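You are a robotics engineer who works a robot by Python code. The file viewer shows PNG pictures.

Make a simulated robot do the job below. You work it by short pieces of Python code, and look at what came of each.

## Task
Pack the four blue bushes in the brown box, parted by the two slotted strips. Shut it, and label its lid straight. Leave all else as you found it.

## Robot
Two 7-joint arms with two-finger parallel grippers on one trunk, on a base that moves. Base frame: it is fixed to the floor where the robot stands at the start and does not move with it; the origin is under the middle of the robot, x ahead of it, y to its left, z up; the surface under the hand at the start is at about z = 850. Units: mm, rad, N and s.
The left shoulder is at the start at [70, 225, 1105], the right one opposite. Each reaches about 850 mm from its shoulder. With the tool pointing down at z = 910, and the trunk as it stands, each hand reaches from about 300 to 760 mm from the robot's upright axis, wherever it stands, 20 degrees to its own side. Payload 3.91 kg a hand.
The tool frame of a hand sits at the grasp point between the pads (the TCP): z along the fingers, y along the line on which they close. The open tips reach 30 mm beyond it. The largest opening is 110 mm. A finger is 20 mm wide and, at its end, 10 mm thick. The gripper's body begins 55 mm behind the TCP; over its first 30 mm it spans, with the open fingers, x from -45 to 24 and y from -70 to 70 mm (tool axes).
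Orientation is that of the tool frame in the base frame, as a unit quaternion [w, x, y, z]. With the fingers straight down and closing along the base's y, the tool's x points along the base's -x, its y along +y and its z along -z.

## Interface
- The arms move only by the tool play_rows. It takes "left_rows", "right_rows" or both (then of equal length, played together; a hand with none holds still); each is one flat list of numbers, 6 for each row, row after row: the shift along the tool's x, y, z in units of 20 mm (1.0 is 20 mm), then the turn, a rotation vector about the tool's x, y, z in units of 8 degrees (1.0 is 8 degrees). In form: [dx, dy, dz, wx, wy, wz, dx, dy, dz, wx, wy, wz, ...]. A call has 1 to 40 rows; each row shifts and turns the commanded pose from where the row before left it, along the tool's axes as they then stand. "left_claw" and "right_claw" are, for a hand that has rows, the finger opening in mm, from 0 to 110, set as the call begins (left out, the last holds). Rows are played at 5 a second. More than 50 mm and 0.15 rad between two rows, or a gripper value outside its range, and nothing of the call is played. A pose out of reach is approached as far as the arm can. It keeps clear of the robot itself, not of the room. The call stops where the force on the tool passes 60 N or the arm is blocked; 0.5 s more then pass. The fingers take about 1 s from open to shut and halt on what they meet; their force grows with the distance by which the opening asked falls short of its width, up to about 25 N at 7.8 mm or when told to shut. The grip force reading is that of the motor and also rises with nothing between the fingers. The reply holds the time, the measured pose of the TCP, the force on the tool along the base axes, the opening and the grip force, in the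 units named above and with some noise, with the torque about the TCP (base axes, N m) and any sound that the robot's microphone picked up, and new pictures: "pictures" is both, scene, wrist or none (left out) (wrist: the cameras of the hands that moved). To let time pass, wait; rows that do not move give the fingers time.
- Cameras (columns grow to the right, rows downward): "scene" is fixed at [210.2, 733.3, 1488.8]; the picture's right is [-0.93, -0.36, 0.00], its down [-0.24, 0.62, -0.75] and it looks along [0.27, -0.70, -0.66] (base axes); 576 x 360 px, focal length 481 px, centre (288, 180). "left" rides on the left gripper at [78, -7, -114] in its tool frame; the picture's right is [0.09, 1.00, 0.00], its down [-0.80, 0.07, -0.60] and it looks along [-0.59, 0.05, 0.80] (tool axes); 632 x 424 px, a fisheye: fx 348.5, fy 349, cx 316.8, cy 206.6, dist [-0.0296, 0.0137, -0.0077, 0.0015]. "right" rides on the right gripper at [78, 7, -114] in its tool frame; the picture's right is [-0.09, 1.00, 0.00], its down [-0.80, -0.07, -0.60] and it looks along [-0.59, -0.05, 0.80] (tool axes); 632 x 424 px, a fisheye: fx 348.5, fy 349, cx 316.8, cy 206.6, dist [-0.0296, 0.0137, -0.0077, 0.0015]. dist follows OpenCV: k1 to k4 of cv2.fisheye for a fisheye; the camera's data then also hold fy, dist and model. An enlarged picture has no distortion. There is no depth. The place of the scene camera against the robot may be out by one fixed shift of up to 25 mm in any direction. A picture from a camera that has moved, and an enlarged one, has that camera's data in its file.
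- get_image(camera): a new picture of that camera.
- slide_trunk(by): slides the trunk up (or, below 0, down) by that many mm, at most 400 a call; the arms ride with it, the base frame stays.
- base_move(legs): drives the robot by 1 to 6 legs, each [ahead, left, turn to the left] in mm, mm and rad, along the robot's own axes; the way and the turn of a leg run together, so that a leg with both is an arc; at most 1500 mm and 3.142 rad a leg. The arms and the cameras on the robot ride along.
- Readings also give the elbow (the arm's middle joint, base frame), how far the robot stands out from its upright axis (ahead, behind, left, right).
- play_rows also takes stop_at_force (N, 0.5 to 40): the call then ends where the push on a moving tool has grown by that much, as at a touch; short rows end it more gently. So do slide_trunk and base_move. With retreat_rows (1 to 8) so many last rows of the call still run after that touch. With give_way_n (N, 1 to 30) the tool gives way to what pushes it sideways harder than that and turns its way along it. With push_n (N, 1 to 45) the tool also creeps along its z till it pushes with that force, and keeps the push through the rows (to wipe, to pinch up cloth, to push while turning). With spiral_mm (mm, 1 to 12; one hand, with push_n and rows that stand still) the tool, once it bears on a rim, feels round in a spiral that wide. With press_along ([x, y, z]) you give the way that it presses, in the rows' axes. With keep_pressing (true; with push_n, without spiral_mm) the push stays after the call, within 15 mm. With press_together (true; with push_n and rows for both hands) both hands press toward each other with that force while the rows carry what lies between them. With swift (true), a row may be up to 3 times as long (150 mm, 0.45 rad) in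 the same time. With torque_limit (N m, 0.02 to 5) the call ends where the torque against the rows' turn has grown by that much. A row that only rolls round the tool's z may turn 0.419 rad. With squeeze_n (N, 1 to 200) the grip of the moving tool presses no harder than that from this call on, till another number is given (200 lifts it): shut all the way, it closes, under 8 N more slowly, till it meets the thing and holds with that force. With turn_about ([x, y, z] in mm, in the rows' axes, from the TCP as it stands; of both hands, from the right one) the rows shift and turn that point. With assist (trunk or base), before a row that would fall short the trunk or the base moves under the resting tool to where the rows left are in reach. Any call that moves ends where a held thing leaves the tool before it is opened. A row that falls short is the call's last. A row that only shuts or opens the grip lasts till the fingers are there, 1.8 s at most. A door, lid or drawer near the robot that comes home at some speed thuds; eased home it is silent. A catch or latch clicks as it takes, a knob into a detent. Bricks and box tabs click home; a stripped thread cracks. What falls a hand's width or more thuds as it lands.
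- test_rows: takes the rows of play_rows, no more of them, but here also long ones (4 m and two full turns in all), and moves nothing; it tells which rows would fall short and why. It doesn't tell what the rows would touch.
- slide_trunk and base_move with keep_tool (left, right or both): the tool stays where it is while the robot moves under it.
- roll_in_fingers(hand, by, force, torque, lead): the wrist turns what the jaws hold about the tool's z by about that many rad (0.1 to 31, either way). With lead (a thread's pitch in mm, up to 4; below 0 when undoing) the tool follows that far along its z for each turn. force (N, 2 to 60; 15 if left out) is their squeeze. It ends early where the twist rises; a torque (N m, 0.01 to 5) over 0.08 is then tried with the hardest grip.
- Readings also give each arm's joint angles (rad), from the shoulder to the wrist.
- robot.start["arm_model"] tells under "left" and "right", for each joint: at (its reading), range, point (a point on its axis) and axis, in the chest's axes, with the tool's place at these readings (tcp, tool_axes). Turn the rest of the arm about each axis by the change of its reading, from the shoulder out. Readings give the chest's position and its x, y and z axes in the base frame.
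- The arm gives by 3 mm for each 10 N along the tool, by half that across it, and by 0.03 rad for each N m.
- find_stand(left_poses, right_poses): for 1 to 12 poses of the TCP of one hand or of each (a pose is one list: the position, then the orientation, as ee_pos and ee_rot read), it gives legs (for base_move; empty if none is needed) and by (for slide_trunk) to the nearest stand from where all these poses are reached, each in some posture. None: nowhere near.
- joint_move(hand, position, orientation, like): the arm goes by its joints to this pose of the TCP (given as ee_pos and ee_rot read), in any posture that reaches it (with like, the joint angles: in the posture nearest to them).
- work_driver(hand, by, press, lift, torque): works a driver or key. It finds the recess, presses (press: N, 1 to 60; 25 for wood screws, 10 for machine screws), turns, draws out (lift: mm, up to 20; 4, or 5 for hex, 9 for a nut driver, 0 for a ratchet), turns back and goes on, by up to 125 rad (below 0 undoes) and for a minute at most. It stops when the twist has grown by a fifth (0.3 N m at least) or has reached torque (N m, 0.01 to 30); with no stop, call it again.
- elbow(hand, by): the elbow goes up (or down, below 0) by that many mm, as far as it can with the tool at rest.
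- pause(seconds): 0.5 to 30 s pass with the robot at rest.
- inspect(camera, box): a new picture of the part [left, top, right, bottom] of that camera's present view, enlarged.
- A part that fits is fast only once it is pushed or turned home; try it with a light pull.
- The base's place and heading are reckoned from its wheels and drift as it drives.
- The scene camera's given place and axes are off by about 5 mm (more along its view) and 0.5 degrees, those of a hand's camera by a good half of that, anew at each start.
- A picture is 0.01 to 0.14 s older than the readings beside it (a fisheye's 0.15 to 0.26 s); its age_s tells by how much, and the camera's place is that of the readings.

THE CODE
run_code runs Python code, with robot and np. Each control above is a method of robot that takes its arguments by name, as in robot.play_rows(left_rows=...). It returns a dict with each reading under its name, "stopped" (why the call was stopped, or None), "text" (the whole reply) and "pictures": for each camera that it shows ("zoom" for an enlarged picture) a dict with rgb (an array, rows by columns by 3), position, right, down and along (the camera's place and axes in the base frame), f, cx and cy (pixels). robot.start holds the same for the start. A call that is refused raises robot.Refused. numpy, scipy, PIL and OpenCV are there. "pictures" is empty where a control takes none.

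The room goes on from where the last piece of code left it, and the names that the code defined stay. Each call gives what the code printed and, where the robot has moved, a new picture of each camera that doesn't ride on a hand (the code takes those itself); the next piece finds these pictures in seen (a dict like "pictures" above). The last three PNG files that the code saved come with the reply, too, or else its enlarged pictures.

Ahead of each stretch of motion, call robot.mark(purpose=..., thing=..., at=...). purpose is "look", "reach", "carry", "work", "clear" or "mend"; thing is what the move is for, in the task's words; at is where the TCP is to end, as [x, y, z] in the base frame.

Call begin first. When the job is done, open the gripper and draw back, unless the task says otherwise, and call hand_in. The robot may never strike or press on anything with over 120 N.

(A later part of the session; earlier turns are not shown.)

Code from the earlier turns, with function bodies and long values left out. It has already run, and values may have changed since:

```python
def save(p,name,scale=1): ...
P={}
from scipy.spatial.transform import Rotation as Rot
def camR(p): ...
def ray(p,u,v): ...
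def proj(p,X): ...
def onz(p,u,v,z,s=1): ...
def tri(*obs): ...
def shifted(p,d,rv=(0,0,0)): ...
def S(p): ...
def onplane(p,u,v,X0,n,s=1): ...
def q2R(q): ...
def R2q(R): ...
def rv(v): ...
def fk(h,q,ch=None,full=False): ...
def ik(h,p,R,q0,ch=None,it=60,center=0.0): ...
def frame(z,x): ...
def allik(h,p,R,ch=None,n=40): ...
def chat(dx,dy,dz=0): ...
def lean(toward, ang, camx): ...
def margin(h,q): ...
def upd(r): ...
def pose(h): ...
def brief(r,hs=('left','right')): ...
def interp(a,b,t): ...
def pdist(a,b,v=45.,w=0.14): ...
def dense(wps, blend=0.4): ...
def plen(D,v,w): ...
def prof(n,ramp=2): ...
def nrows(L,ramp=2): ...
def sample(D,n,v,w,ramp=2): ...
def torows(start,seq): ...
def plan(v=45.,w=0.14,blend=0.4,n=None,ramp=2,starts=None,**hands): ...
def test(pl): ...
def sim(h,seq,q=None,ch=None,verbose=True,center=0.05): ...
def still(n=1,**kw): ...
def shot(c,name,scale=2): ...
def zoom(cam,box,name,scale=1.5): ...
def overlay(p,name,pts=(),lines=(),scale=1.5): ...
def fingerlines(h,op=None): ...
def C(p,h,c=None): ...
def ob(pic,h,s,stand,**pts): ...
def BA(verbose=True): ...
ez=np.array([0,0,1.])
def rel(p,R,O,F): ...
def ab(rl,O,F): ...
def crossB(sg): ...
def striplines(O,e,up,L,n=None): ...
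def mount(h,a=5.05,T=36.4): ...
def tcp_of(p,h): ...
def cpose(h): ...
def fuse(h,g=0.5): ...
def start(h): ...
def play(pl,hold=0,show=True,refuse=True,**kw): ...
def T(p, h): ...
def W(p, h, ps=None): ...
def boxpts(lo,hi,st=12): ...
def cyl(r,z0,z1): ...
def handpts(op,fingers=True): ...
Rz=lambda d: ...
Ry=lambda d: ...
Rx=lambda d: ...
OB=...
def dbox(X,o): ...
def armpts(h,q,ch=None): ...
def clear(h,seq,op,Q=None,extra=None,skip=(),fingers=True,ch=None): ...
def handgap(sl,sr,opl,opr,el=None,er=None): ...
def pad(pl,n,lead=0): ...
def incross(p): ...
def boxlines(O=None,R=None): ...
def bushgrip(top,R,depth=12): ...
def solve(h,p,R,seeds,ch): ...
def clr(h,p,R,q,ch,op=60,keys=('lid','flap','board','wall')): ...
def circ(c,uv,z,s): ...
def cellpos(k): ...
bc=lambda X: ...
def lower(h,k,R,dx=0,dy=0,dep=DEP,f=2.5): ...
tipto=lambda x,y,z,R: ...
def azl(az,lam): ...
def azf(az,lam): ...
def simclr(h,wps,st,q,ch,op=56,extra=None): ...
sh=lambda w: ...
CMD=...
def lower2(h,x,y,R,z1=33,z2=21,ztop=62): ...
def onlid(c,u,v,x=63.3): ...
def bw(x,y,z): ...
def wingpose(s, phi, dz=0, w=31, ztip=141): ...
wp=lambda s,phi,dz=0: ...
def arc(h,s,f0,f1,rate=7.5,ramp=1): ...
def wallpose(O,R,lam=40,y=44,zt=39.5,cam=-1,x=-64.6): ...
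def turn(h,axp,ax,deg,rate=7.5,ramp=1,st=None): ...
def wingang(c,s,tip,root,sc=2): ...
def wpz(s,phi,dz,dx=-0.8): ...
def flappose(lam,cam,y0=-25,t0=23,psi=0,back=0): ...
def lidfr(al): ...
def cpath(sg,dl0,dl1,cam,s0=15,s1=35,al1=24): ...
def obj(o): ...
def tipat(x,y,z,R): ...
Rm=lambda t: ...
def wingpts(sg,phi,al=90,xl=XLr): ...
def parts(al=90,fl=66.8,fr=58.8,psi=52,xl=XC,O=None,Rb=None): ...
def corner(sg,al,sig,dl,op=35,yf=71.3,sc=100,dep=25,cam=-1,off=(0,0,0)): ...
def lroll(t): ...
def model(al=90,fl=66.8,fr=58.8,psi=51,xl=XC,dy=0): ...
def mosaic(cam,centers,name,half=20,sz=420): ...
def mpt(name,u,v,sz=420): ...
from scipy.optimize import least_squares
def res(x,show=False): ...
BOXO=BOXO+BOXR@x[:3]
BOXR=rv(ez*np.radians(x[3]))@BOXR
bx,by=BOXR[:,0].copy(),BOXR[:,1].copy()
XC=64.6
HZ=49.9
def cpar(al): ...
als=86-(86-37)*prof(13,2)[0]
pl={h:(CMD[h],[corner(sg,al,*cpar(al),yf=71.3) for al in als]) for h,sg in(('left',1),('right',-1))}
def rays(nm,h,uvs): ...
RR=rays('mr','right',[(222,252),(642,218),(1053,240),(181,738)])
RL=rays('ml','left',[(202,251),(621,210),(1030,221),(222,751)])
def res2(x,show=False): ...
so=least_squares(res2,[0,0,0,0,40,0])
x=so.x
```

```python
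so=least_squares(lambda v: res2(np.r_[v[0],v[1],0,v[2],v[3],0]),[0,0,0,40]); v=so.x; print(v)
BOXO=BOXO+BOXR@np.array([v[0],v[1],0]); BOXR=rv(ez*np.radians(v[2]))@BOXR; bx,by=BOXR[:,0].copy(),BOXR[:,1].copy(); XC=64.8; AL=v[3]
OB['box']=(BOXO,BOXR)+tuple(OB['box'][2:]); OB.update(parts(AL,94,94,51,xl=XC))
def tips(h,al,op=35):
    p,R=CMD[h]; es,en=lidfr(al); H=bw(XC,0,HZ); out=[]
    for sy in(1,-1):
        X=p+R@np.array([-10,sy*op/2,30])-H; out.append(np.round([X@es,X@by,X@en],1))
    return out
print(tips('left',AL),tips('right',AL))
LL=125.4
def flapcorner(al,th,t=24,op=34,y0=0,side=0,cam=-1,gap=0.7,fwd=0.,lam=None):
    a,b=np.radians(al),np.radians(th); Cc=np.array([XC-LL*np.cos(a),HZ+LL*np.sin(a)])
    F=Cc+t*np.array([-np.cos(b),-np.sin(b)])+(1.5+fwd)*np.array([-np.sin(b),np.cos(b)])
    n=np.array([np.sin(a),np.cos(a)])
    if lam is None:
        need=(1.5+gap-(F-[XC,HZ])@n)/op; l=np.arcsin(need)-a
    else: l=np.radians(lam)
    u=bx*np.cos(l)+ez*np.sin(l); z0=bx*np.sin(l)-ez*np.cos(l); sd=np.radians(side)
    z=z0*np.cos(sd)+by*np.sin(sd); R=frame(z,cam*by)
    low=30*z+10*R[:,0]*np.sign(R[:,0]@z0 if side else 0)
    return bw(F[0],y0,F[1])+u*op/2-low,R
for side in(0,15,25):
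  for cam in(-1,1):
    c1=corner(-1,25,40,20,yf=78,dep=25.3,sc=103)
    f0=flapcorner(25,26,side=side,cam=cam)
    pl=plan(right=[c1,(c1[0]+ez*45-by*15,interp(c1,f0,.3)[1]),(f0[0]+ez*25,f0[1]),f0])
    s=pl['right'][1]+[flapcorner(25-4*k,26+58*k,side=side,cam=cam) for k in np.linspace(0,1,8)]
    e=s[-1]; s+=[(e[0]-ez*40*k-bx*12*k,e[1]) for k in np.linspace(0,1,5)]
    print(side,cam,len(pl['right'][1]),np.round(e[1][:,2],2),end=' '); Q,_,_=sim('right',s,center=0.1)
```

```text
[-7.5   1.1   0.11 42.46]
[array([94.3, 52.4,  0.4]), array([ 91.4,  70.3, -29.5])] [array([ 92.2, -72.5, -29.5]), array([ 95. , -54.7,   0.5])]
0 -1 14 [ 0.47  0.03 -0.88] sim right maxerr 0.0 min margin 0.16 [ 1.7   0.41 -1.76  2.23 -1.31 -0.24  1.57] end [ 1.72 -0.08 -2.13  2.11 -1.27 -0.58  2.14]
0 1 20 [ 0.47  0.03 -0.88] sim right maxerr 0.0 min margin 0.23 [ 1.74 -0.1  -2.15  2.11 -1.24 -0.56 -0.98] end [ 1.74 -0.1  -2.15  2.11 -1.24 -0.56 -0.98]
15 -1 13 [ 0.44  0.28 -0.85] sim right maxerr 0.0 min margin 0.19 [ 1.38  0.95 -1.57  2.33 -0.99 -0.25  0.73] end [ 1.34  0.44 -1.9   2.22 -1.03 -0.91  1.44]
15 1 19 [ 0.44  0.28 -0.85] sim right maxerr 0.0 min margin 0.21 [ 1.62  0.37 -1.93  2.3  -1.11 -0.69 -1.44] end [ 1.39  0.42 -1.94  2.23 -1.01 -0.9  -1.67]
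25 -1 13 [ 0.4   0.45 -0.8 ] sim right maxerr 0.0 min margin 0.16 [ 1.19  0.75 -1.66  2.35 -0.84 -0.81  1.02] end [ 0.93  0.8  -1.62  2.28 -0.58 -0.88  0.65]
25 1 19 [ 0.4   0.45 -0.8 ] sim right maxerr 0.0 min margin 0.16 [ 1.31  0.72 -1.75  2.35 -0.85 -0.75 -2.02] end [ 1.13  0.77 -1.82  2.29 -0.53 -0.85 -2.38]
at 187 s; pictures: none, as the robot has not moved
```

```python
def corner2(sg,al,sig,dl,s=95,yr=53.5,n=0.6,op=35,cam=-1):
    es,en=lidfr(al); ey=sg*by; s_,d_=np.radians(sig),np.radians(dl)
    z0=-ey*np.cos(s_)-en*np.sin(s_); u=-en*np.cos(s_)+ey*np.sin(s_)
    z=z0*np.cos(d_)-es*np.sin(d_); xs=es*np.cos(d_)+z0*np.sin(d_)
    R=frame(z,cam*xs); rt=30*z-u*op/2+10*xs
    return bw(XC,0,HZ)+ey*yr+es*s+en*n-rt,R
ks=prof(8,1)[0]
seqs={}
for h,sg,yr in(('left',1,52.4),('right',-1,54.7)):
    out=[]
    for k in ks:
        e=min(1,k/0.55); al=AL+(25-AL)*k
        out.append(corner2(sg,al,30.8+(43-30.8)*e,22+(16.5-22)*k if False else 27-10*k,s=94.7,yr=yr+(54-yr)*e,n=0.5))
    seqs[h]=(CMD[h],out); print(h,out[0][0]-CMD[h][0],np.degrees(Rot.from_matrix(out[0][1]@CMD[h][1].T).as_rotvec()))
OB.update(parts(25,86,86,51,xl=XC))
for h in seqs: clear(h,seqs[h][1][-1:],35)
test(seqs)
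```

```text
left [-2.68 -0.18  1.04] [3.35 2.26 1.86]
right [-2.08  0.18  0.51] [-3.59  1.74 -1.61]
clear left {'lid': (-1.0, 0), 'flap': (28.0, 0), 'box': (6.0, 0), 'table': (55.0, 0), 'wl': (3.0, 0)}
clear right {'lid': (-1.0, 0), 'flap': (28.0, 0), 'box': (6.0, 0), 'table': (55.0, 0), 'wr': (3.0, 0)}
TEST n= 8 every row is in reach
at 187 s; pictures: scene
```

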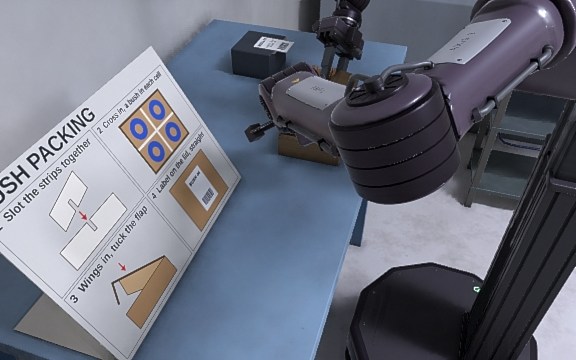

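```python
seqs={}
for h,sg,yr in(('left',1,52.4),('right',-1,54.7)):
    out=[]
    for k in ks:
        e=min(1,k/0.55); al=AL+(25-AL)*k
        out.append(corner2(sg,al,30.8+(43-30.8)*e,27-10*k if False else 22.1+5.4-(10.5)*k,s=94.7,yr=yr+(54-yr)*e,n=0.5))
    seqs[h]=(CMD[h],out)
    c0=corner2(sg,AL,30.8,27.5,s=94.7,yr=yr,n=0.5); c1=corner2(sg,AL,30.8,22.1,s=94.7,yr=yr,n=0.5)
    print([np.round(np.degrees(Rot.from_matrix(c[1]@CMD[h][1].T).as_rotvec()),1) for c in(c0,c1)])
    es,en=lidfr(AL); p,R=CMD[h]; print('sig,dl now',np.degrees(np.arctan2(-R[:,2]@en,-sg*R[:,2]@by)),np.degrees(np.arcsin(-R[:,2]@es)), 'u.es',R[:,1]@es)
```

```text
[array([2.8, 2.9, 3.7]), array([-0.3,  5.5,  0.1])]
sig,dl now 28.77288159939266 24.778718182854604 u.es 0.08302323866731542
[array([-3.1,  2.4, -3.4]), array([-0.3,  5.4,  0.2])]
sig,dl now 28.6829345477678 24.87058115328535 u.es -0.07960583749836714
at 187 s; pictures: none, as the robot has not moved
```

```python
seqs={}
for h,sg,yr in(('left',1,52.4),('right',-1,54.7)):
    out=[]; p0,R0=CMD[h]
    rt=np.array([-10,17.5*(1 if h=='left' else -1),30.])
    X0=p0+R0@rt; print(np.round(bc(X0),1))
    for k in ks:
        e=min(1,k/0.55); al=AL+(25-AL)*k
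        R=corner2(sg,37+(25-37)*k,30.8+(43-30.8)*e,22.1-5*k)[1]
        X=bw(XC,0,HZ)+rv(-by*np.radians(AL-al))@(X0-bw(XC,0,HZ))
        out.append((X-R@rt,R))
    seqs[h]=(CMD[h],out); clear(h,out[-1:],35)
robot.mark(purpose='work',thing='box lid with its wings',at=[float(v) for v in seqs['right'][1][-1][0]])
r=play(seqs,hold=3)
shot('right','r',2); shot('left','l',2)
overlay(W(P['r'],'right'),'r',lines=model(25,86,86,xl=XC),scale=2); overlay(W(P['l'],'left'),'l',lines=model(25,86,86,xl=XC),scale=2)
```

```text
[ -4.5  52.4 113.9]
clear left {'lid': (-1.0, 0), 'flap': (28.0, 0), 'box': (5.0, 0), 'table': (55.0, 0), 'wl': (1.0, 0)}
[ -4.9 -54.7 114.4]
clear right {'lid': (-1.0, 0), 'flap': (28.0, 0), 'box': (7.0, 0), 'table': (55.0, 0), 'wr': (3.0, 0)}
t 189.3 stopped None
  left [421.3   3.3 949. ] z [ 0.03 -0.7  -0.71] x [ 0.94  0.27 -0.23] F [0.8, 1.2, 0.6] T [-0.03, 0.0, 0.03] open 34.5 0.3 
     q [ 1.46  1.15 -1.95  2.13 -0.55  0.18 -0.31] elb [246.5, 397.4, 1257.7]
  right [ 432.3 -172.3  948.5] z [-0.05  0.7  -0.72] x [ 0.96 -0.16 -0.22] F [0.3, -0.4, 0.4] T [0.04, -0.01, -0.03] open 35.4 0.4 
     q [ 1.58  1.02 -2.07  2.05 -0.52  0.27 -0.33] elb [284.2, -564.5, 1268.3]
  >> left joints allow a turn about the tool's z of: [2.793, -3.316] | right joints allow a turn about the tool's z of: [3.316, -2.793]
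  err left [-0.42 -1.5   0.1 ] [ 0.01 -1.87 -0.25] [-0.06  0.18  0.03]
  err right [ 1.1  -0.17 -0.77] [-0.2   2.33  1.02] [-0.14 -0.11  0.1 ]
at 189 s; pictures: scene, r.png, l.png
```

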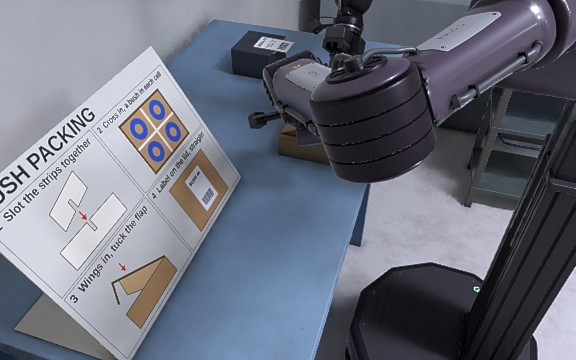

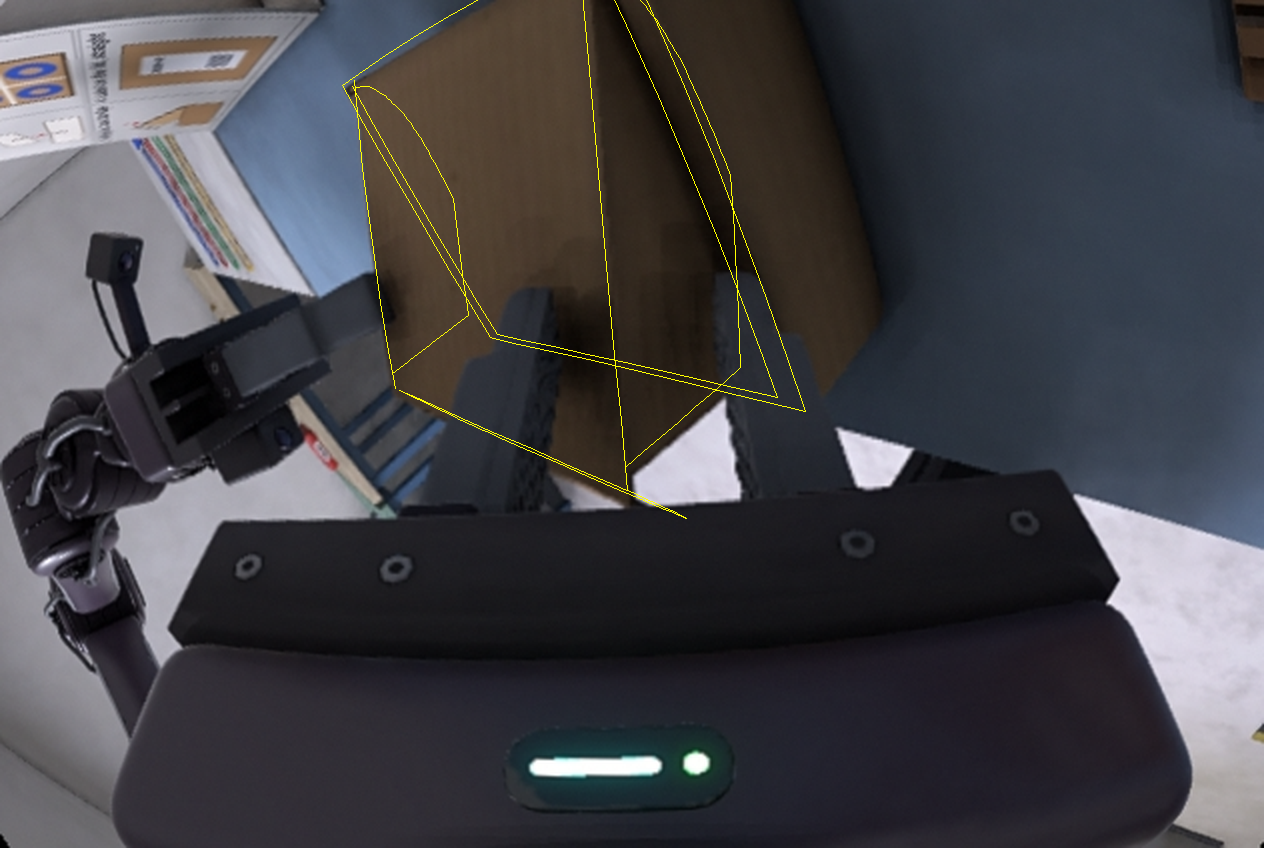

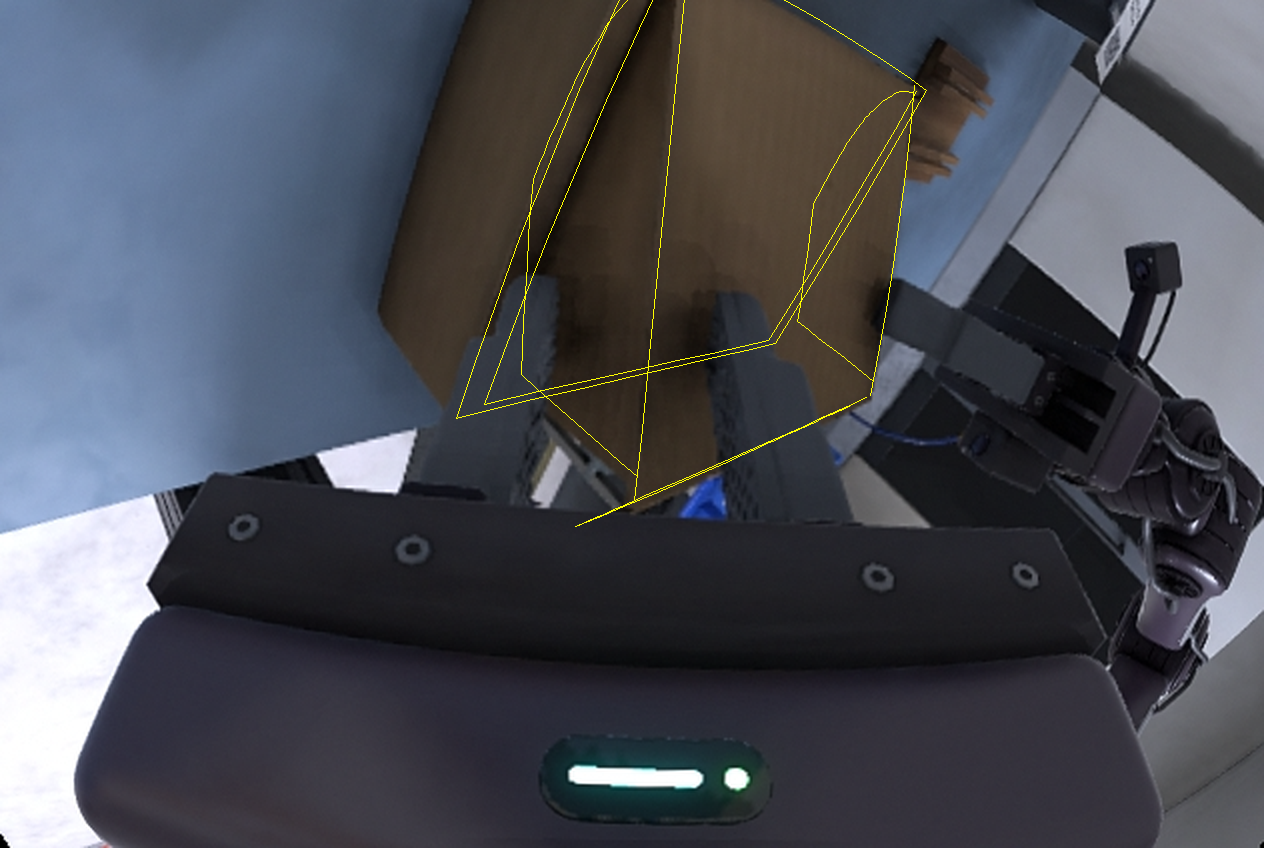

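```python
cr,cl=W(P['r'],'right'),W(P['l'],'left')
gR=bc(onz(cr,881,303,BOXO[2],2)); gL=bc(onz(cl,379,310,BOXO[2],2)); print('front bottom corners',gR,gL)
OB.update(parts(25,86,86,51,xl=XC))
SIDE=20
f0=flapcorner(25,26,side=SIDE); fh=flapcorner(25,26,side=SIDE); fh=(fh[0]+ez*7,fh[1])
a=CMD['right']
wR=[(a[0]-a[1][:,2]*22+ez*8,interp(a,f0,0.05)[1]),(0.5*(a[0]+f0[0])+ez*52-by*10,interp(a,f0,0.55)[1]),(f0[0]+ez*28,interp(a,f0,0.97)[1]),fh]
pR=plan(right=wR,v=35,w=0.14)
QR,_,_=sim('right',pR['right'][1],center=0.1); clear('right',pR['right'][1][1:],35,QR[1:]); handgap([CMD['left']]*len(QR),pR['right'][1],35,35)
def backstop(lb=10,ls=8,z=36,gap=0.,y=0,op=64):
    zz=-ez-bx*np.tan(np.radians(lb))-by*np.tan(np.radians(ls)); zz/=np.linalg.norm(zz)
    yy=-by-zz*(-by@zz); yy=np.cross(bx,zz) if False else yy
    # closing axis kept parallel to the back wall
    yy=np.cross(zz,bx); yy/=np.linalg.norm(yy); R=np.array([np.cross(yy,zz),yy,zz]).T
    return bw(66+gap,y,z)-R@np.array([-10,0,30]),R
for lb,ls in((0,0),(10,0),(10,10),(20,10),(10,20)):
    b=backstop(lb,ls); a=CMD['left']
    wL=[(a[0]-a[1][:,2]*22+ez*8,interp(a,b,0.05)[1]),(bw(60,55,135),interp(a,b,0.6)[1]),(b[0]+ez*35+bx*12,b[1]),(b[0]+bx*5,b[1])]
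    pL=plan(left=wL,v=40,w=0.14); print(lb,ls,len(pL['left'][1]),np.round(b[1][:,0],2),end=' ')
    QL,_,_=sim('left',pL['left'][1],center=0.1); clear('left',pL['left'][1][1:],64,QL[1:]); handgap(pL['left'][1],[f0]*len(QL),64,35)
```

```text
front bottom corners [-64.01 -84.3    0.  ] [-64.97  84.84   0.  ]
sim right maxerr 0.0 min margin 0.19 [ 1.45  0.86 -1.58  2.32 -1.02 -0.21  0.94] end [ 1.5   0.58 -1.69  2.25 -1.13 -0.32  1.49]
clear right {'lid': (3.0, 2), 'flap': (6.0, 10), 'box': (36.0, 0), 'wl': (54.0, 10), 'wr': (8.0, 1)}
hand gap [ 99 109 101  95  91  87  80  70  60  50  41  34]
0 0 10 [1.   0.06 0.  ] sim left maxerr 0.0 min margin 0.22 [ 1.67  0.2  -1.92  1.48 -1.24  0.14 -0.23] end [ 1.62  0.17 -1.97  1.45 -1.19  0.1  -0.23]
clear left {'lid': (6.0, 8), 'flap': (42.0, 0), 'box': (5.0, 8), 'table': (35.0, 8), 'wl': (20.0, 2), 'wr': (34.0, 8)}
hand gap [28 39 44 57 55 50 50 55 52 51]
10 0 9 [ 0.98  0.06 -0.17] sim left maxerr 0.0 min margin 0.20 [ 1.68  0.15 -1.97  1.31 -1.26  0.37 -0.34] end [ 1.63  0.09 -2.03  1.25 -1.21  0.36 -0.34]
clear left {'lid': (8.0, 6), 'flap': (43.0, 0), 'box': (5.0, 7), 'table': (32.0, 7), 'board': (73.0, 2), 'wl': (19.0, 1), 'wr': (37.0, 7)}
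hand gap [29 39 46 61 61 61 73 75 74]
10 10 8 [ 0.99  0.03 -0.17] sim left maxerr 0.0 min margin 0.29 [ 1.62  0.32 -1.87  1.42 -1.18  0.32 -0.39] end [ 1.56  0.27 -1.92  1.36 -1.14  0.29 -0.4 ]
clear left {'lid': (7.0, 6), 'flap': (43.0, 0), 'box': (5.0, 6), 'table': (24.0, 6), 'board': (67.0, 2), 'wl': (16.0, 1), 'wr': (40.0, 5)}
hand gap [29 39 51 66 64 74 77 77]
20 10 9 [ 0.94 -0.   -0.33] sim left maxerr 0.0 min margin 0.24 [ 1.63  0.17 -1.98  1.17 -1.22  0.59 -0.51] end [ 1.57  0.14 -2.02  1.13 -1.17  0.57 -0.52]
clear left {'lid': (8.0, 7), 'flap': (42.0, 0), 'box': (5.0, 7), 'table': (21.0, 7), 'board': (58.0, 3), 'wl': (17.0, 1), 'wr': (40.0, 6)}
hand gap [28 39 46 62 74 77 92 96 98]
10 20 8 [ 0.99  0.   -0.15] sim left maxerr 0.0 min margin 0.38 [ 1.43  1.17 -1.87  2.13 -0.61  0.19 -0.32] end [ 1.48  0.42 -1.82  1.44 -1.05  0.26 -0.49]
clear left {'lid': (6.0, 6), 'flap': (42.0, 0), 'box': (5.0, 6), 'table': (18.0, 6), 'board': (62.0, 2), 'wl': (14.0, 1), 'wr': (40.0, 6)}
hand gap [28 40 51 69 70 78 80 80]
at 189 s; pictures: none, as the robot has not moved
```

```python
a=CMD['right']
wR=[(a[0]-a[1][:,2]*24+ez*16,interp(a,f0,0.03)[1]),(0.5*(a[0]+f0[0])+ez*56-by*10,interp(a,f0,0.55)[1]),(f0[0]+ez*30,interp(a,f0,0.97)[1]),fh]
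pR=plan(right=wR,v=30,w=0.135)
clear('right',pR['right'][1][1:],35); handgap([CMD['left']]*len(pR['right'][1]),pR['right'][1],35,35); t=test(pR)
assert 'every row' in t['text']
robot.mark(purpose='reach',thing='tuck flap of the box lid',at=[float(v) for v in fh[0]])
r=play(pR,hold=2)
shot('right','r',2); shot('left','l',2)
overlay(W(P['r'],'right'),'r',lines=model(25,86,86,xl=XC),scale=2); overlay(W(P['l'],'left'),'l',lines=model(25,86,86,xl=XC),scale=2)
```

```text
clear right {'lid': (7.0, 11), 'flap': (6.0, 11), 'box': (35.0, 0), 'wl': (54.0, 11), 'wr': (15.0, 2)}
hand gap [ 97 108 108 102  97  93  88  80  69  59  49  40  34]
TEST n= 13 every row is in reach
t 192.4 stopped None
  right [381.1 -86.3 984.8] z [ 0.16  0.35 -0.92] x [ 0.12 -0.93 -0.34] F [-0.3, -0.2, -0.2] T [0.0, 0.02, 0.01] open 35.3 0.0 
     q [ 1.7   0.54 -1.87  2.27 -0.97 -0.27  1.55] elb [376.8, -454.2, 1305.2]
  >> right joints allow a turn about the tool's z of: [1.571, -4.887]
  err right [-1.5  -0.41 -1.31] [-1.12  1.43  0.56] [-0.02  0.01  0.19]
at 192 s; pictures: scene, r.png, l.png
```

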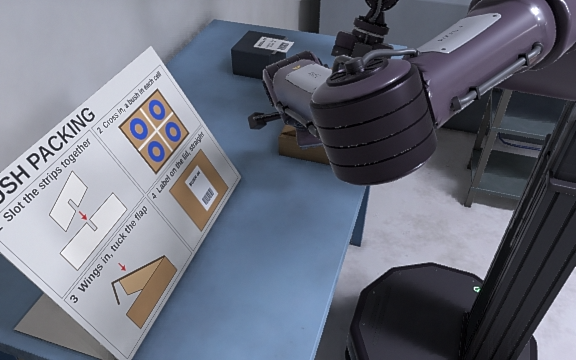

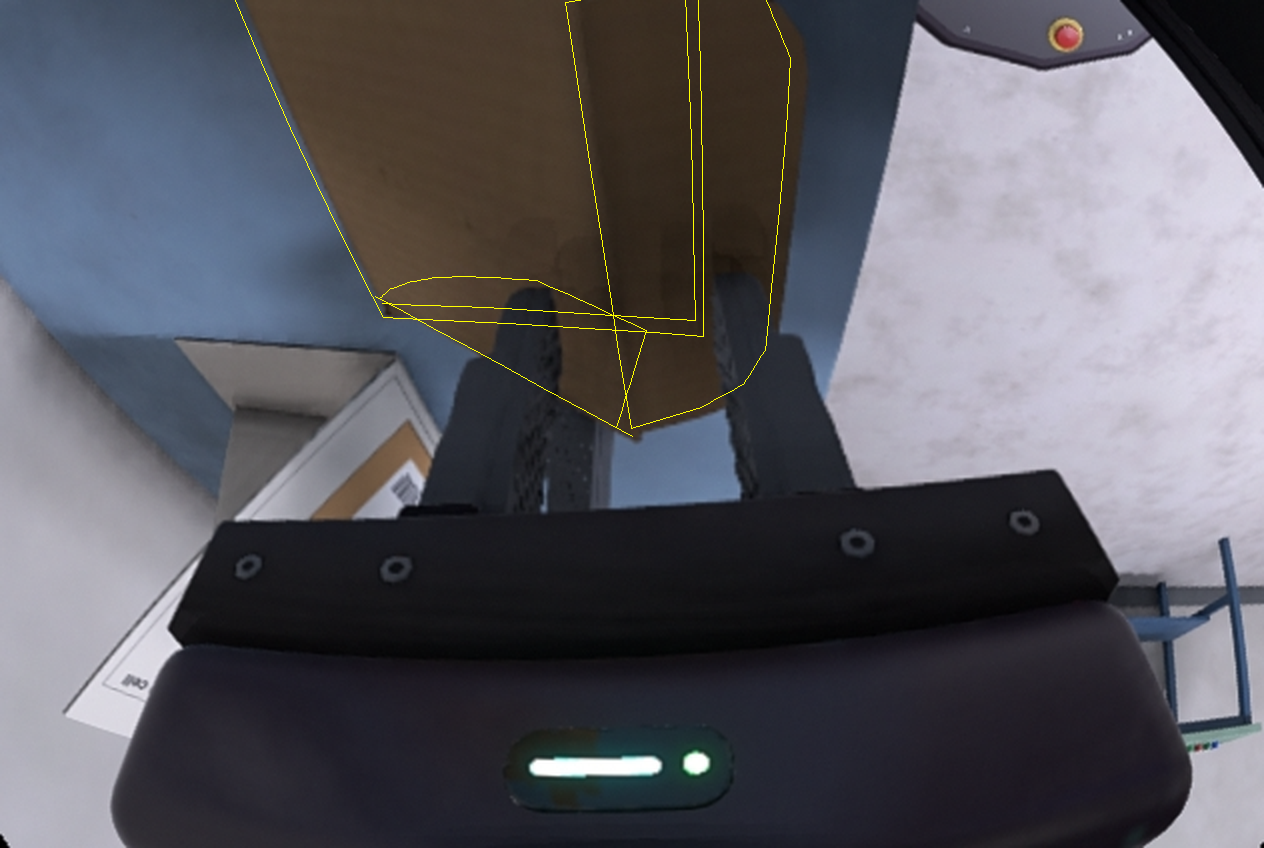

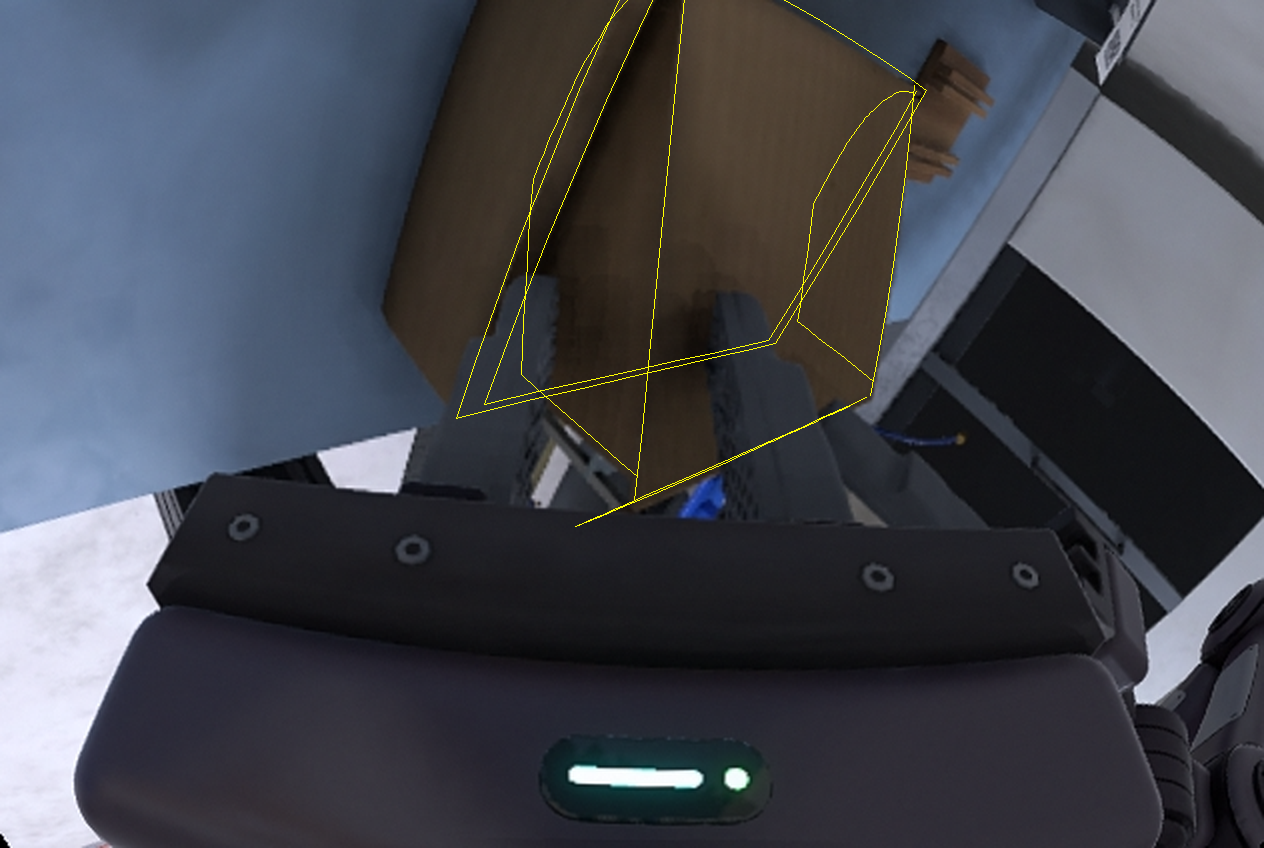

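```python
mosaic('right',[(193,155),(318,216),(398,22),(130,22),(290,22),(390,150)],'mr',half=22)
mosaic('left',[(193,156),(435,198),(456,46),(318,245),(236,22),(325,22)],'ml',half=22)
```

```text
at 192 s; pictures: mr.png, ml.png
```

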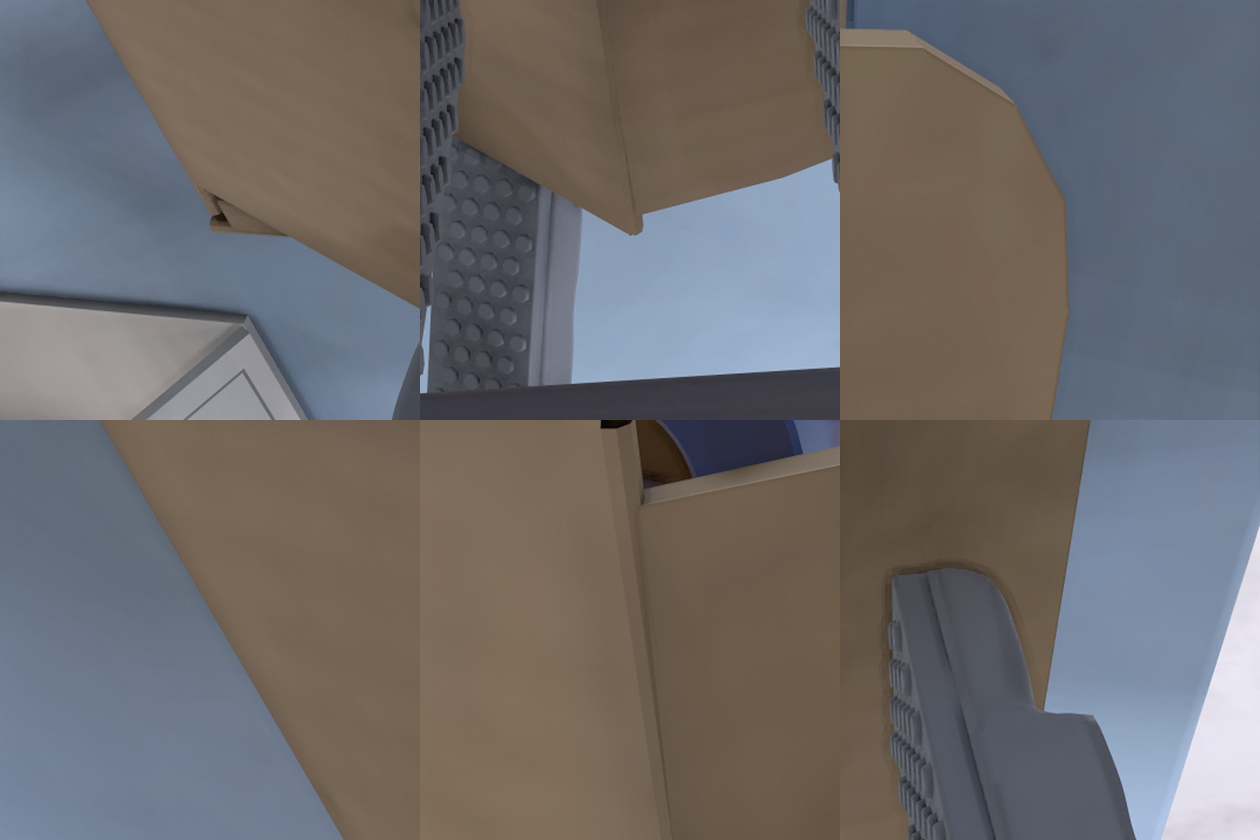

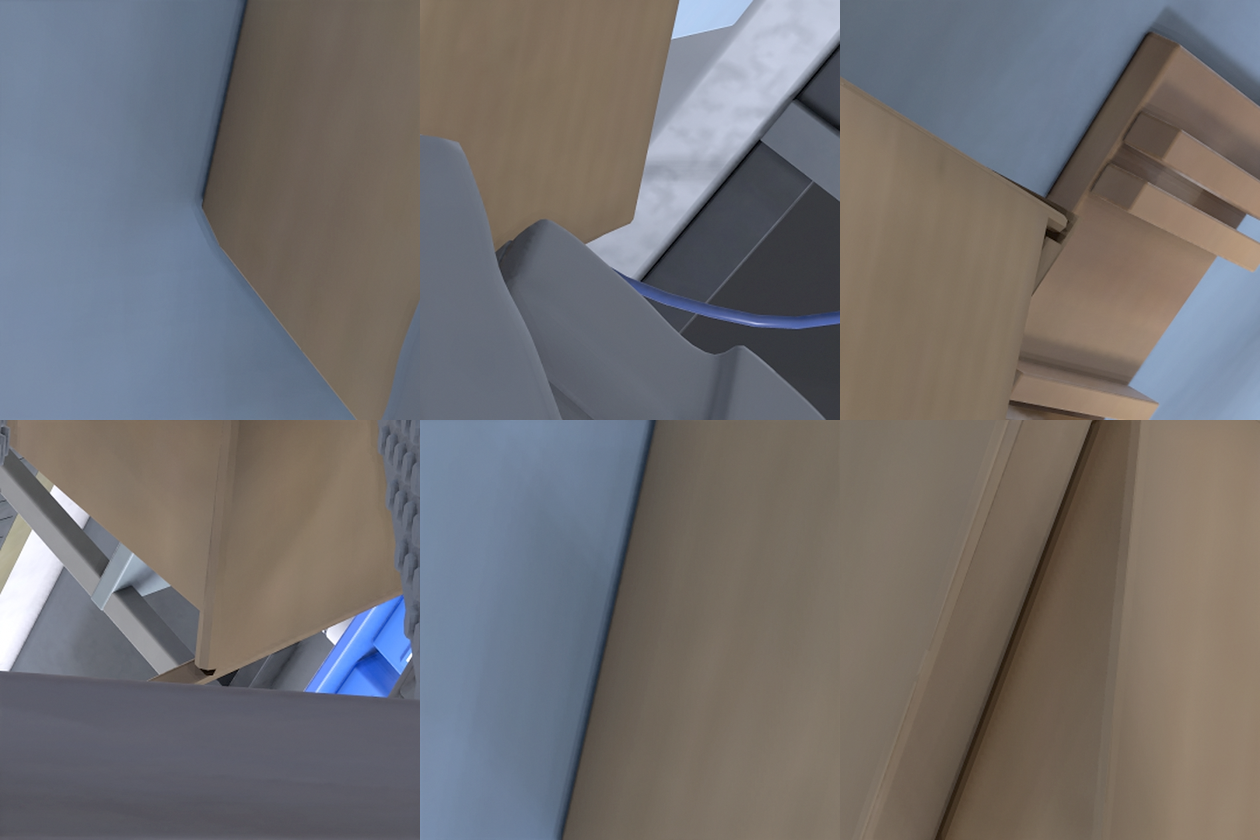

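```python
RR=rays('mr','right',[(212,229),(636,231),(617,426),(1066,311)]); RL=rays('ml','left',[(202,205),(632,218),(207,670),(1068,226)])
def res3(x,show=False):
    O=BOXO+BOXR@np.array([x[0],x[1],x[5]]); Rb=rv(ez*np.radians(x[2]))@BOXR; a=np.radians(x[3]); th=np.radians(x[4]); r=[]
    cx,cz=64.8-LL*np.cos(a),49.9+LL*np.sin(a)
    tipx,tipz=cx-43*np.cos(th)-1.5*np.sin(th),cz-43*np.sin(th)+1.5*np.cos(th)
    FR=[(66,85,50),(cx,72,cz),(cx,-72,cz+.7),(tipx,-47.5,tipz)]; FL=[(-66,85,0),(cx,-72,cz+.7),(cx,72,cz),(66,-85,50)]
    for rr,F,w in((RR,FR,(.6,1,1,.5)),(RL,FL,(.6,.7,1,.4))):
        for (o,d),f,ww in zip(rr,F,w):
            v=O+Rb@np.array(f)-o; e=np.cross(v,d); r+=list(e*ww)
            if show: print(np.round(e,2))
    return np.r_[r,x[5]*0.5]
so=least_squares(res3,[0,0,0,25,26,0]); x=so.x; res3(x,True); print(x)
```

```text
[ 0.16 -0.36 -0.32]
[0.74 0.36 0.76]
[-0.21  0.6   0.19]
[ 0.56 -0.49 -0.32]
[-0.36 -2.24  1.85]
[ 0.29 -0.36  1.31]
[-0.09  0.21 -0.32]
[ 0.96  0.23 -0.41]
[-2.01 -0.41 -0.27 25.31 21.83  0.19]
at 192 s; pictures: none, as the robot has not moved
```

```python
BOXO=BOXO+BOXR@np.array([x[0],x[1],0]); BOXR=rv(ez*np.radians(x[2]))@BOXR; bx,by=BOXR[:,0].copy(),BOXR[:,1].copy()
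OB['box']=(BOXO,BOXR)+tuple(OB['box'][2:]); OB.update(parts(25.3,86,86,49,xl=XC))
f0=flapcorner(25.0,26,side=SIDE,op=35,gap=0.0,t=25)
b=backstop(10,10,z=37,op=64); a=CMD['left']
wL=[(a[0]-a[1][:,2]*24+ez*16,interp(a,b,0.03)[1]),(bw(65,55,140),interp(a,b,0.6)[1]),(b[0]+ez*38+bx*18,b[1]),(b[0]+bx*6,b[1])]
pL=plan(left=wL,v=32,w=0.135); n=len(pL['left'][1])
sR=[interp(CMD['right'],f0,k) for k in(.4,.8,1)]
pl={'left':(a,[a]*3+pL['left'][1]),'right':(CMD['right'],sR+[f0]*n)}
print(f0[0]-CMD['right'][0]); clear('left',pL['left'][1][1:],64); handgap(pL['left'][1],[f0]*n,64,35); t=test(pl); assert 'every row' in t['text']
robot.mark(purpose='reach',thing='tuck flap and lid of the box',at=[float(v) for v in f0[0]])
r=play({'right':(CMD['right'],sR)})
robot.mark(purpose='reach',thing='back wall of the box',at=[float(v) for v in wL[-1][0]])
r=play(pL,hold=2,left_claw=64)
shot('right','r',2); shot('left','l',2)
overlay(W(P['r'],'right'),'r',lines=model(25,86,86,xl=XC),scale=2); overlay(W(P['l'],'left'),'l',lines=model(25,86,86,xl=XC),scale=2)
```

```text
[-1.41 -0.38 -7.44]
clear left {'lid': (8.0, 8), 'flap': (40.0, 0), 'box': (6.0, 8), 'table': (25.0, 8), 'board': (68.0, 3), 'wl': (22.0, 1), 'wr': (41.0, 8)}
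hand gap [28 41 45 58 69 68 72 79 77 76]
TEST n= 13 every row is in reach
t 193.8 stopped None
  right [380.4 -84.7 977.7] z [ 0.15  0.35 -0.93] x [ 0.11 -0.94 -0.34] F [-0.9, 0.7, 0.9] T [0.0, 0.04, -0.02] open 35.3 0.0 
     q [ 1.68  0.53 -1.88  2.26 -0.96 -0.28  1.55] elb [380.9, -453.9, 1302.4]
  >> right joints allow a turn about the tool's z of: [1.571, -4.887]
  err right [-0.4   1.42 -0.86] [ 0.37  0.96 -0.53] [-0.07 -0.39  0.23]
t 196.4 stopped None
  left [526.7 -73.8 915.1] z [-0.16 -0.18 -0.97] x [ 0.99  0.02 -0.16] F [-0.2, 0.1, -0.4] T [0.0, -0.01, -0.01] open 63.6 0.0 
     q [ 1.64  0.26 -2.01  1.42 -1.05  0.34 -0.33] elb [409.7, 190.2, 1285.3]
  >> left joints allow a turn about the tool's z of: [2.967, -3.491]
  err left [-0.71 -1.05 -0.47] [ 0.18 -1.96 -0.66] [ 0.25 -0.25  0.06]
at 196 s; pictures: scene, r.png, l.png
```

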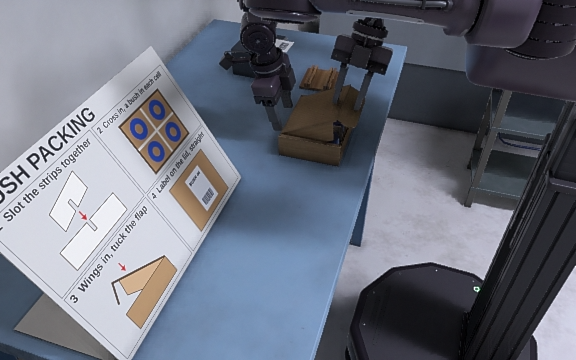

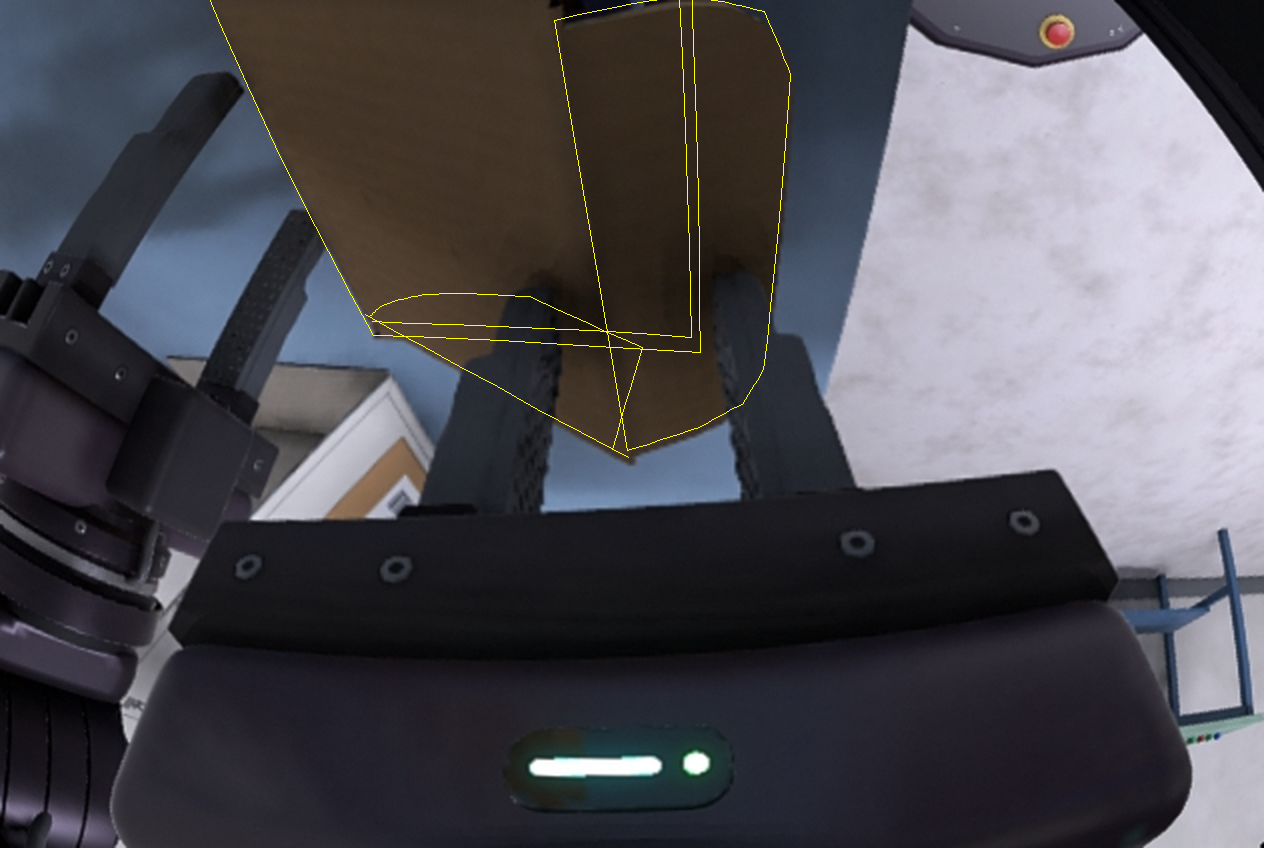

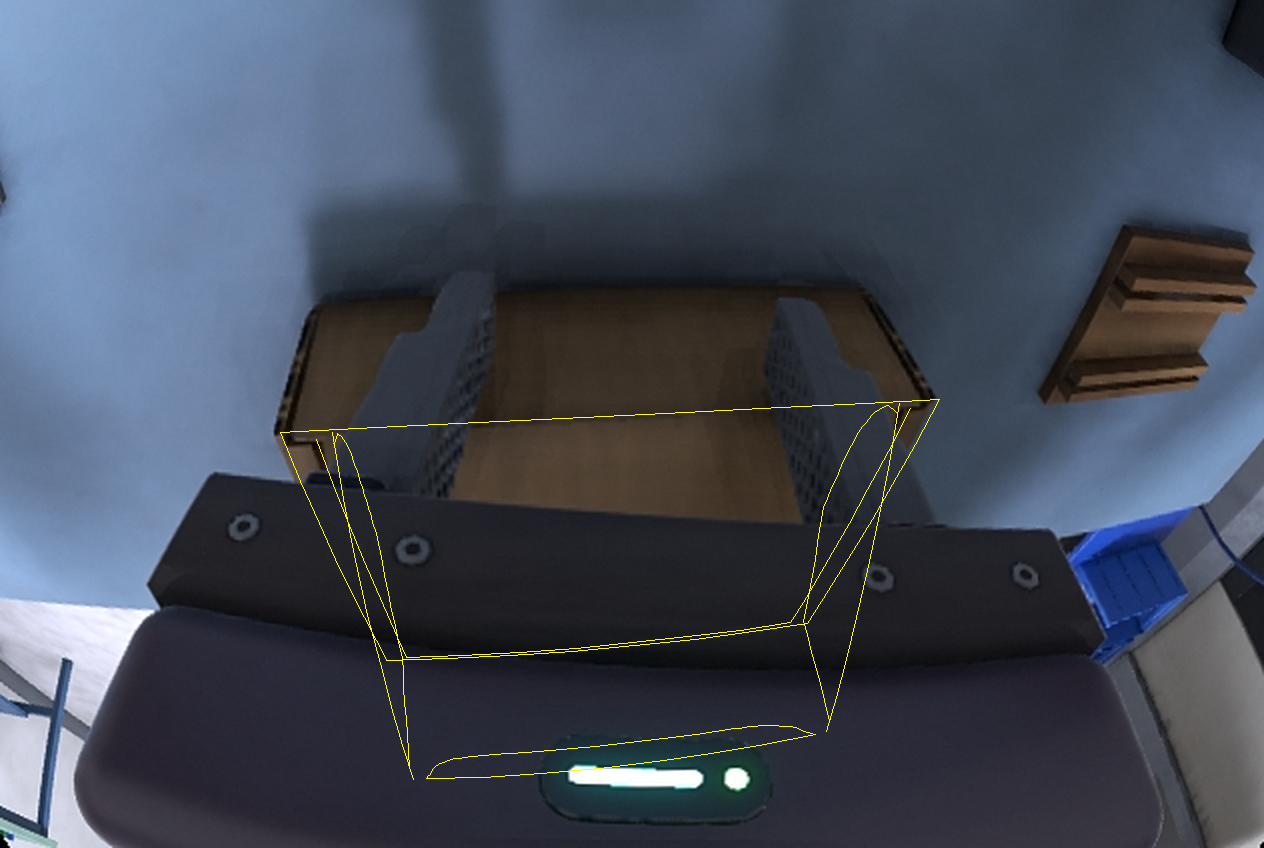

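```python
z=zoom('scene',[270,80,370,170],'z',1.5)
cl=W(P['l'],'left'); print(bc(onz(cl,277,433,BOXO[2]+50,2)),bc(onz(cl,938,400,BOXO[2]+50,2)))
def flapinfo(al,th,FL=43.7):
    a,b=np.radians(al),np.radians(th); cx,cz=XC-LL*np.cos(a),HZ+LL*np.sin(a)
    return np.round([cx-FL*np.cos(b)-1.5*np.sin(b),cz-FL*np.sin(b)-1.5*abs(np.cos(b))],1)
for al,th in[(25,26),(25,45),(24.5,60),(24,70),(23.5,78),(23,85),(20,86),(17,86),(16,84)]:
    f=flapcorner(al,th,side=SIDE,op=35,gap=0,t=25); print(al,th,'tip outer x, low z',flapinfo(al,th),'TCP',np.round(bc(f[0]),1),'lean',np.round(np.degrees(np.arcsin(f[1][:,1]@ez)),1))
```

```text
[65.57 86.12 50.  ] [ 65.4  -84.81  50.  ]
25 26 tip outer x, low z [-88.8  82.4] TCP [-60.1  -0.9 127.4] lean -9.8
25 45 tip outer x, low z [-80.8  70.9] TCP [-61.6  -0.9 121.9] lean -19.4
24.5 60 tip outer x, low z [-72.5  63.3] TCP [-60.   -0.9 117. ] lean -24.1
24 70 tip outer x, low z [-66.1  59.3] TCP [-57.4  -0.9 114. ] lean -25.3
23.5 78 tip outer x, low z [-60.8  56.8] TCP [-54.5  -0.9 111.8] lean -25.2
23 85 tip outer x, low z [-55.9  55.2] TCP [-51.4  -0.9 110.1] lean -24.3
20 86 tip outer x, low z [-57.6  49.1] TCP [-55.6  -0.9 104.1] lean -27.8
17 86 tip outer x, low z [-59.7  42.9] TCP [-59.9  -0.9  97.8] lean -31.5
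16 84 tip outer x, low z [-61.8  40.8] TCP [-62.3  -0.9  95.8] lean -32.9
at 196 s; pictures: z.png
```

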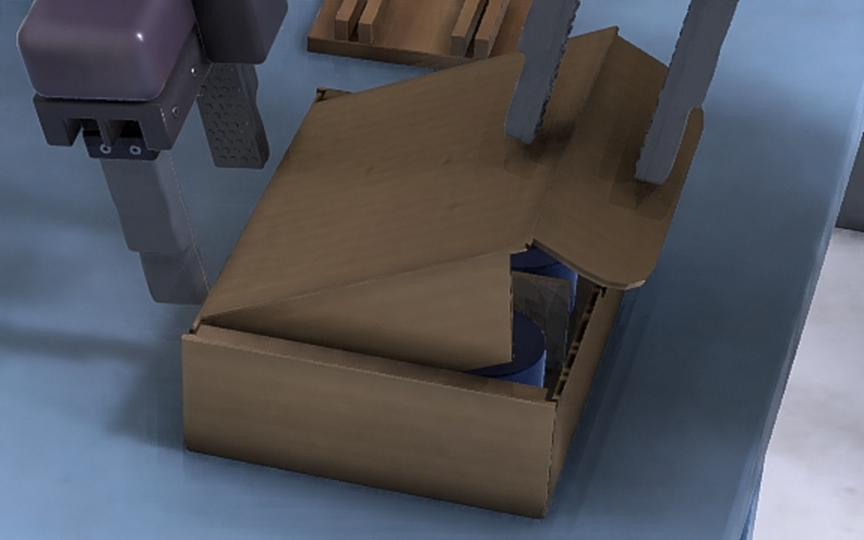

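```python
ks=prof(10,2)[0]
sR=[flapcorner(25-2*k,26+57*k,side=SIDE,op=35,gap=0,t=25) for k in ks]
bL=(b[0]-bx*0.3,b[1])
sL=[interp(CMD['left'],bL,k) for k in(.5,.9,1)]
pl={'left':(CMD['left'],sL+[bL]*8),'right':(CMD['right'],[CMD['right']]+sR)}
robot.mark(purpose='work',thing='tuck flap of the box lid',at=[float(v) for v in sR[-1][0]])
r=play(pl,hold=3)
shot('right','r',2)
overlay(W(P['r'],'right'),'r',lines=model(23,86,86,106,xl=XC),scale=2)
z=zoom('scene',[270,80,370,170],'z',1.5)
```

```text
t 200.2 stopped None
  left [522.6 -72.  915.6] z [-0.15 -0.18 -0.97] x [ 0.99  0.03 -0.16] F [3.0, -0.4, -0.3] T [0.01, -0.08, 0.0] open 63.6 0.1 
     q [ 1.64  0.27 -2.    1.45 -1.05  0.33 -0.32] elb [405.2, 196.3, 1285.3]
  right [387.2 -87.1 960.8] z [ 0.38  0.36 -0.85] x [ 0.19 -0.93 -0.31] F [-2.2, -1.7, 3.1] T [-0.05, 0.03, 0.01] open 34.9 4.2 
     q [ 1.65  0.49 -1.98  2.32 -0.9  -0.65  1.51] elb [384.8, -443.4, 1288.0]
  >> left joints allow a turn about the tool's z of: [2.967, -3.491] | right joints allow a turn about the tool's z of: [1.745, -4.887]
  err left [1.48 1.08 0.03] [ 0.41 -1.06 -0.49] [ 0.26 -0.35  0.19]
  err right [-1.14 -1.37 -0.65] [-0.22 -1.5   0.52] [-0.03  0.04 -0.11]
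at 200 s; pictures: scene, r.png, z.png
```

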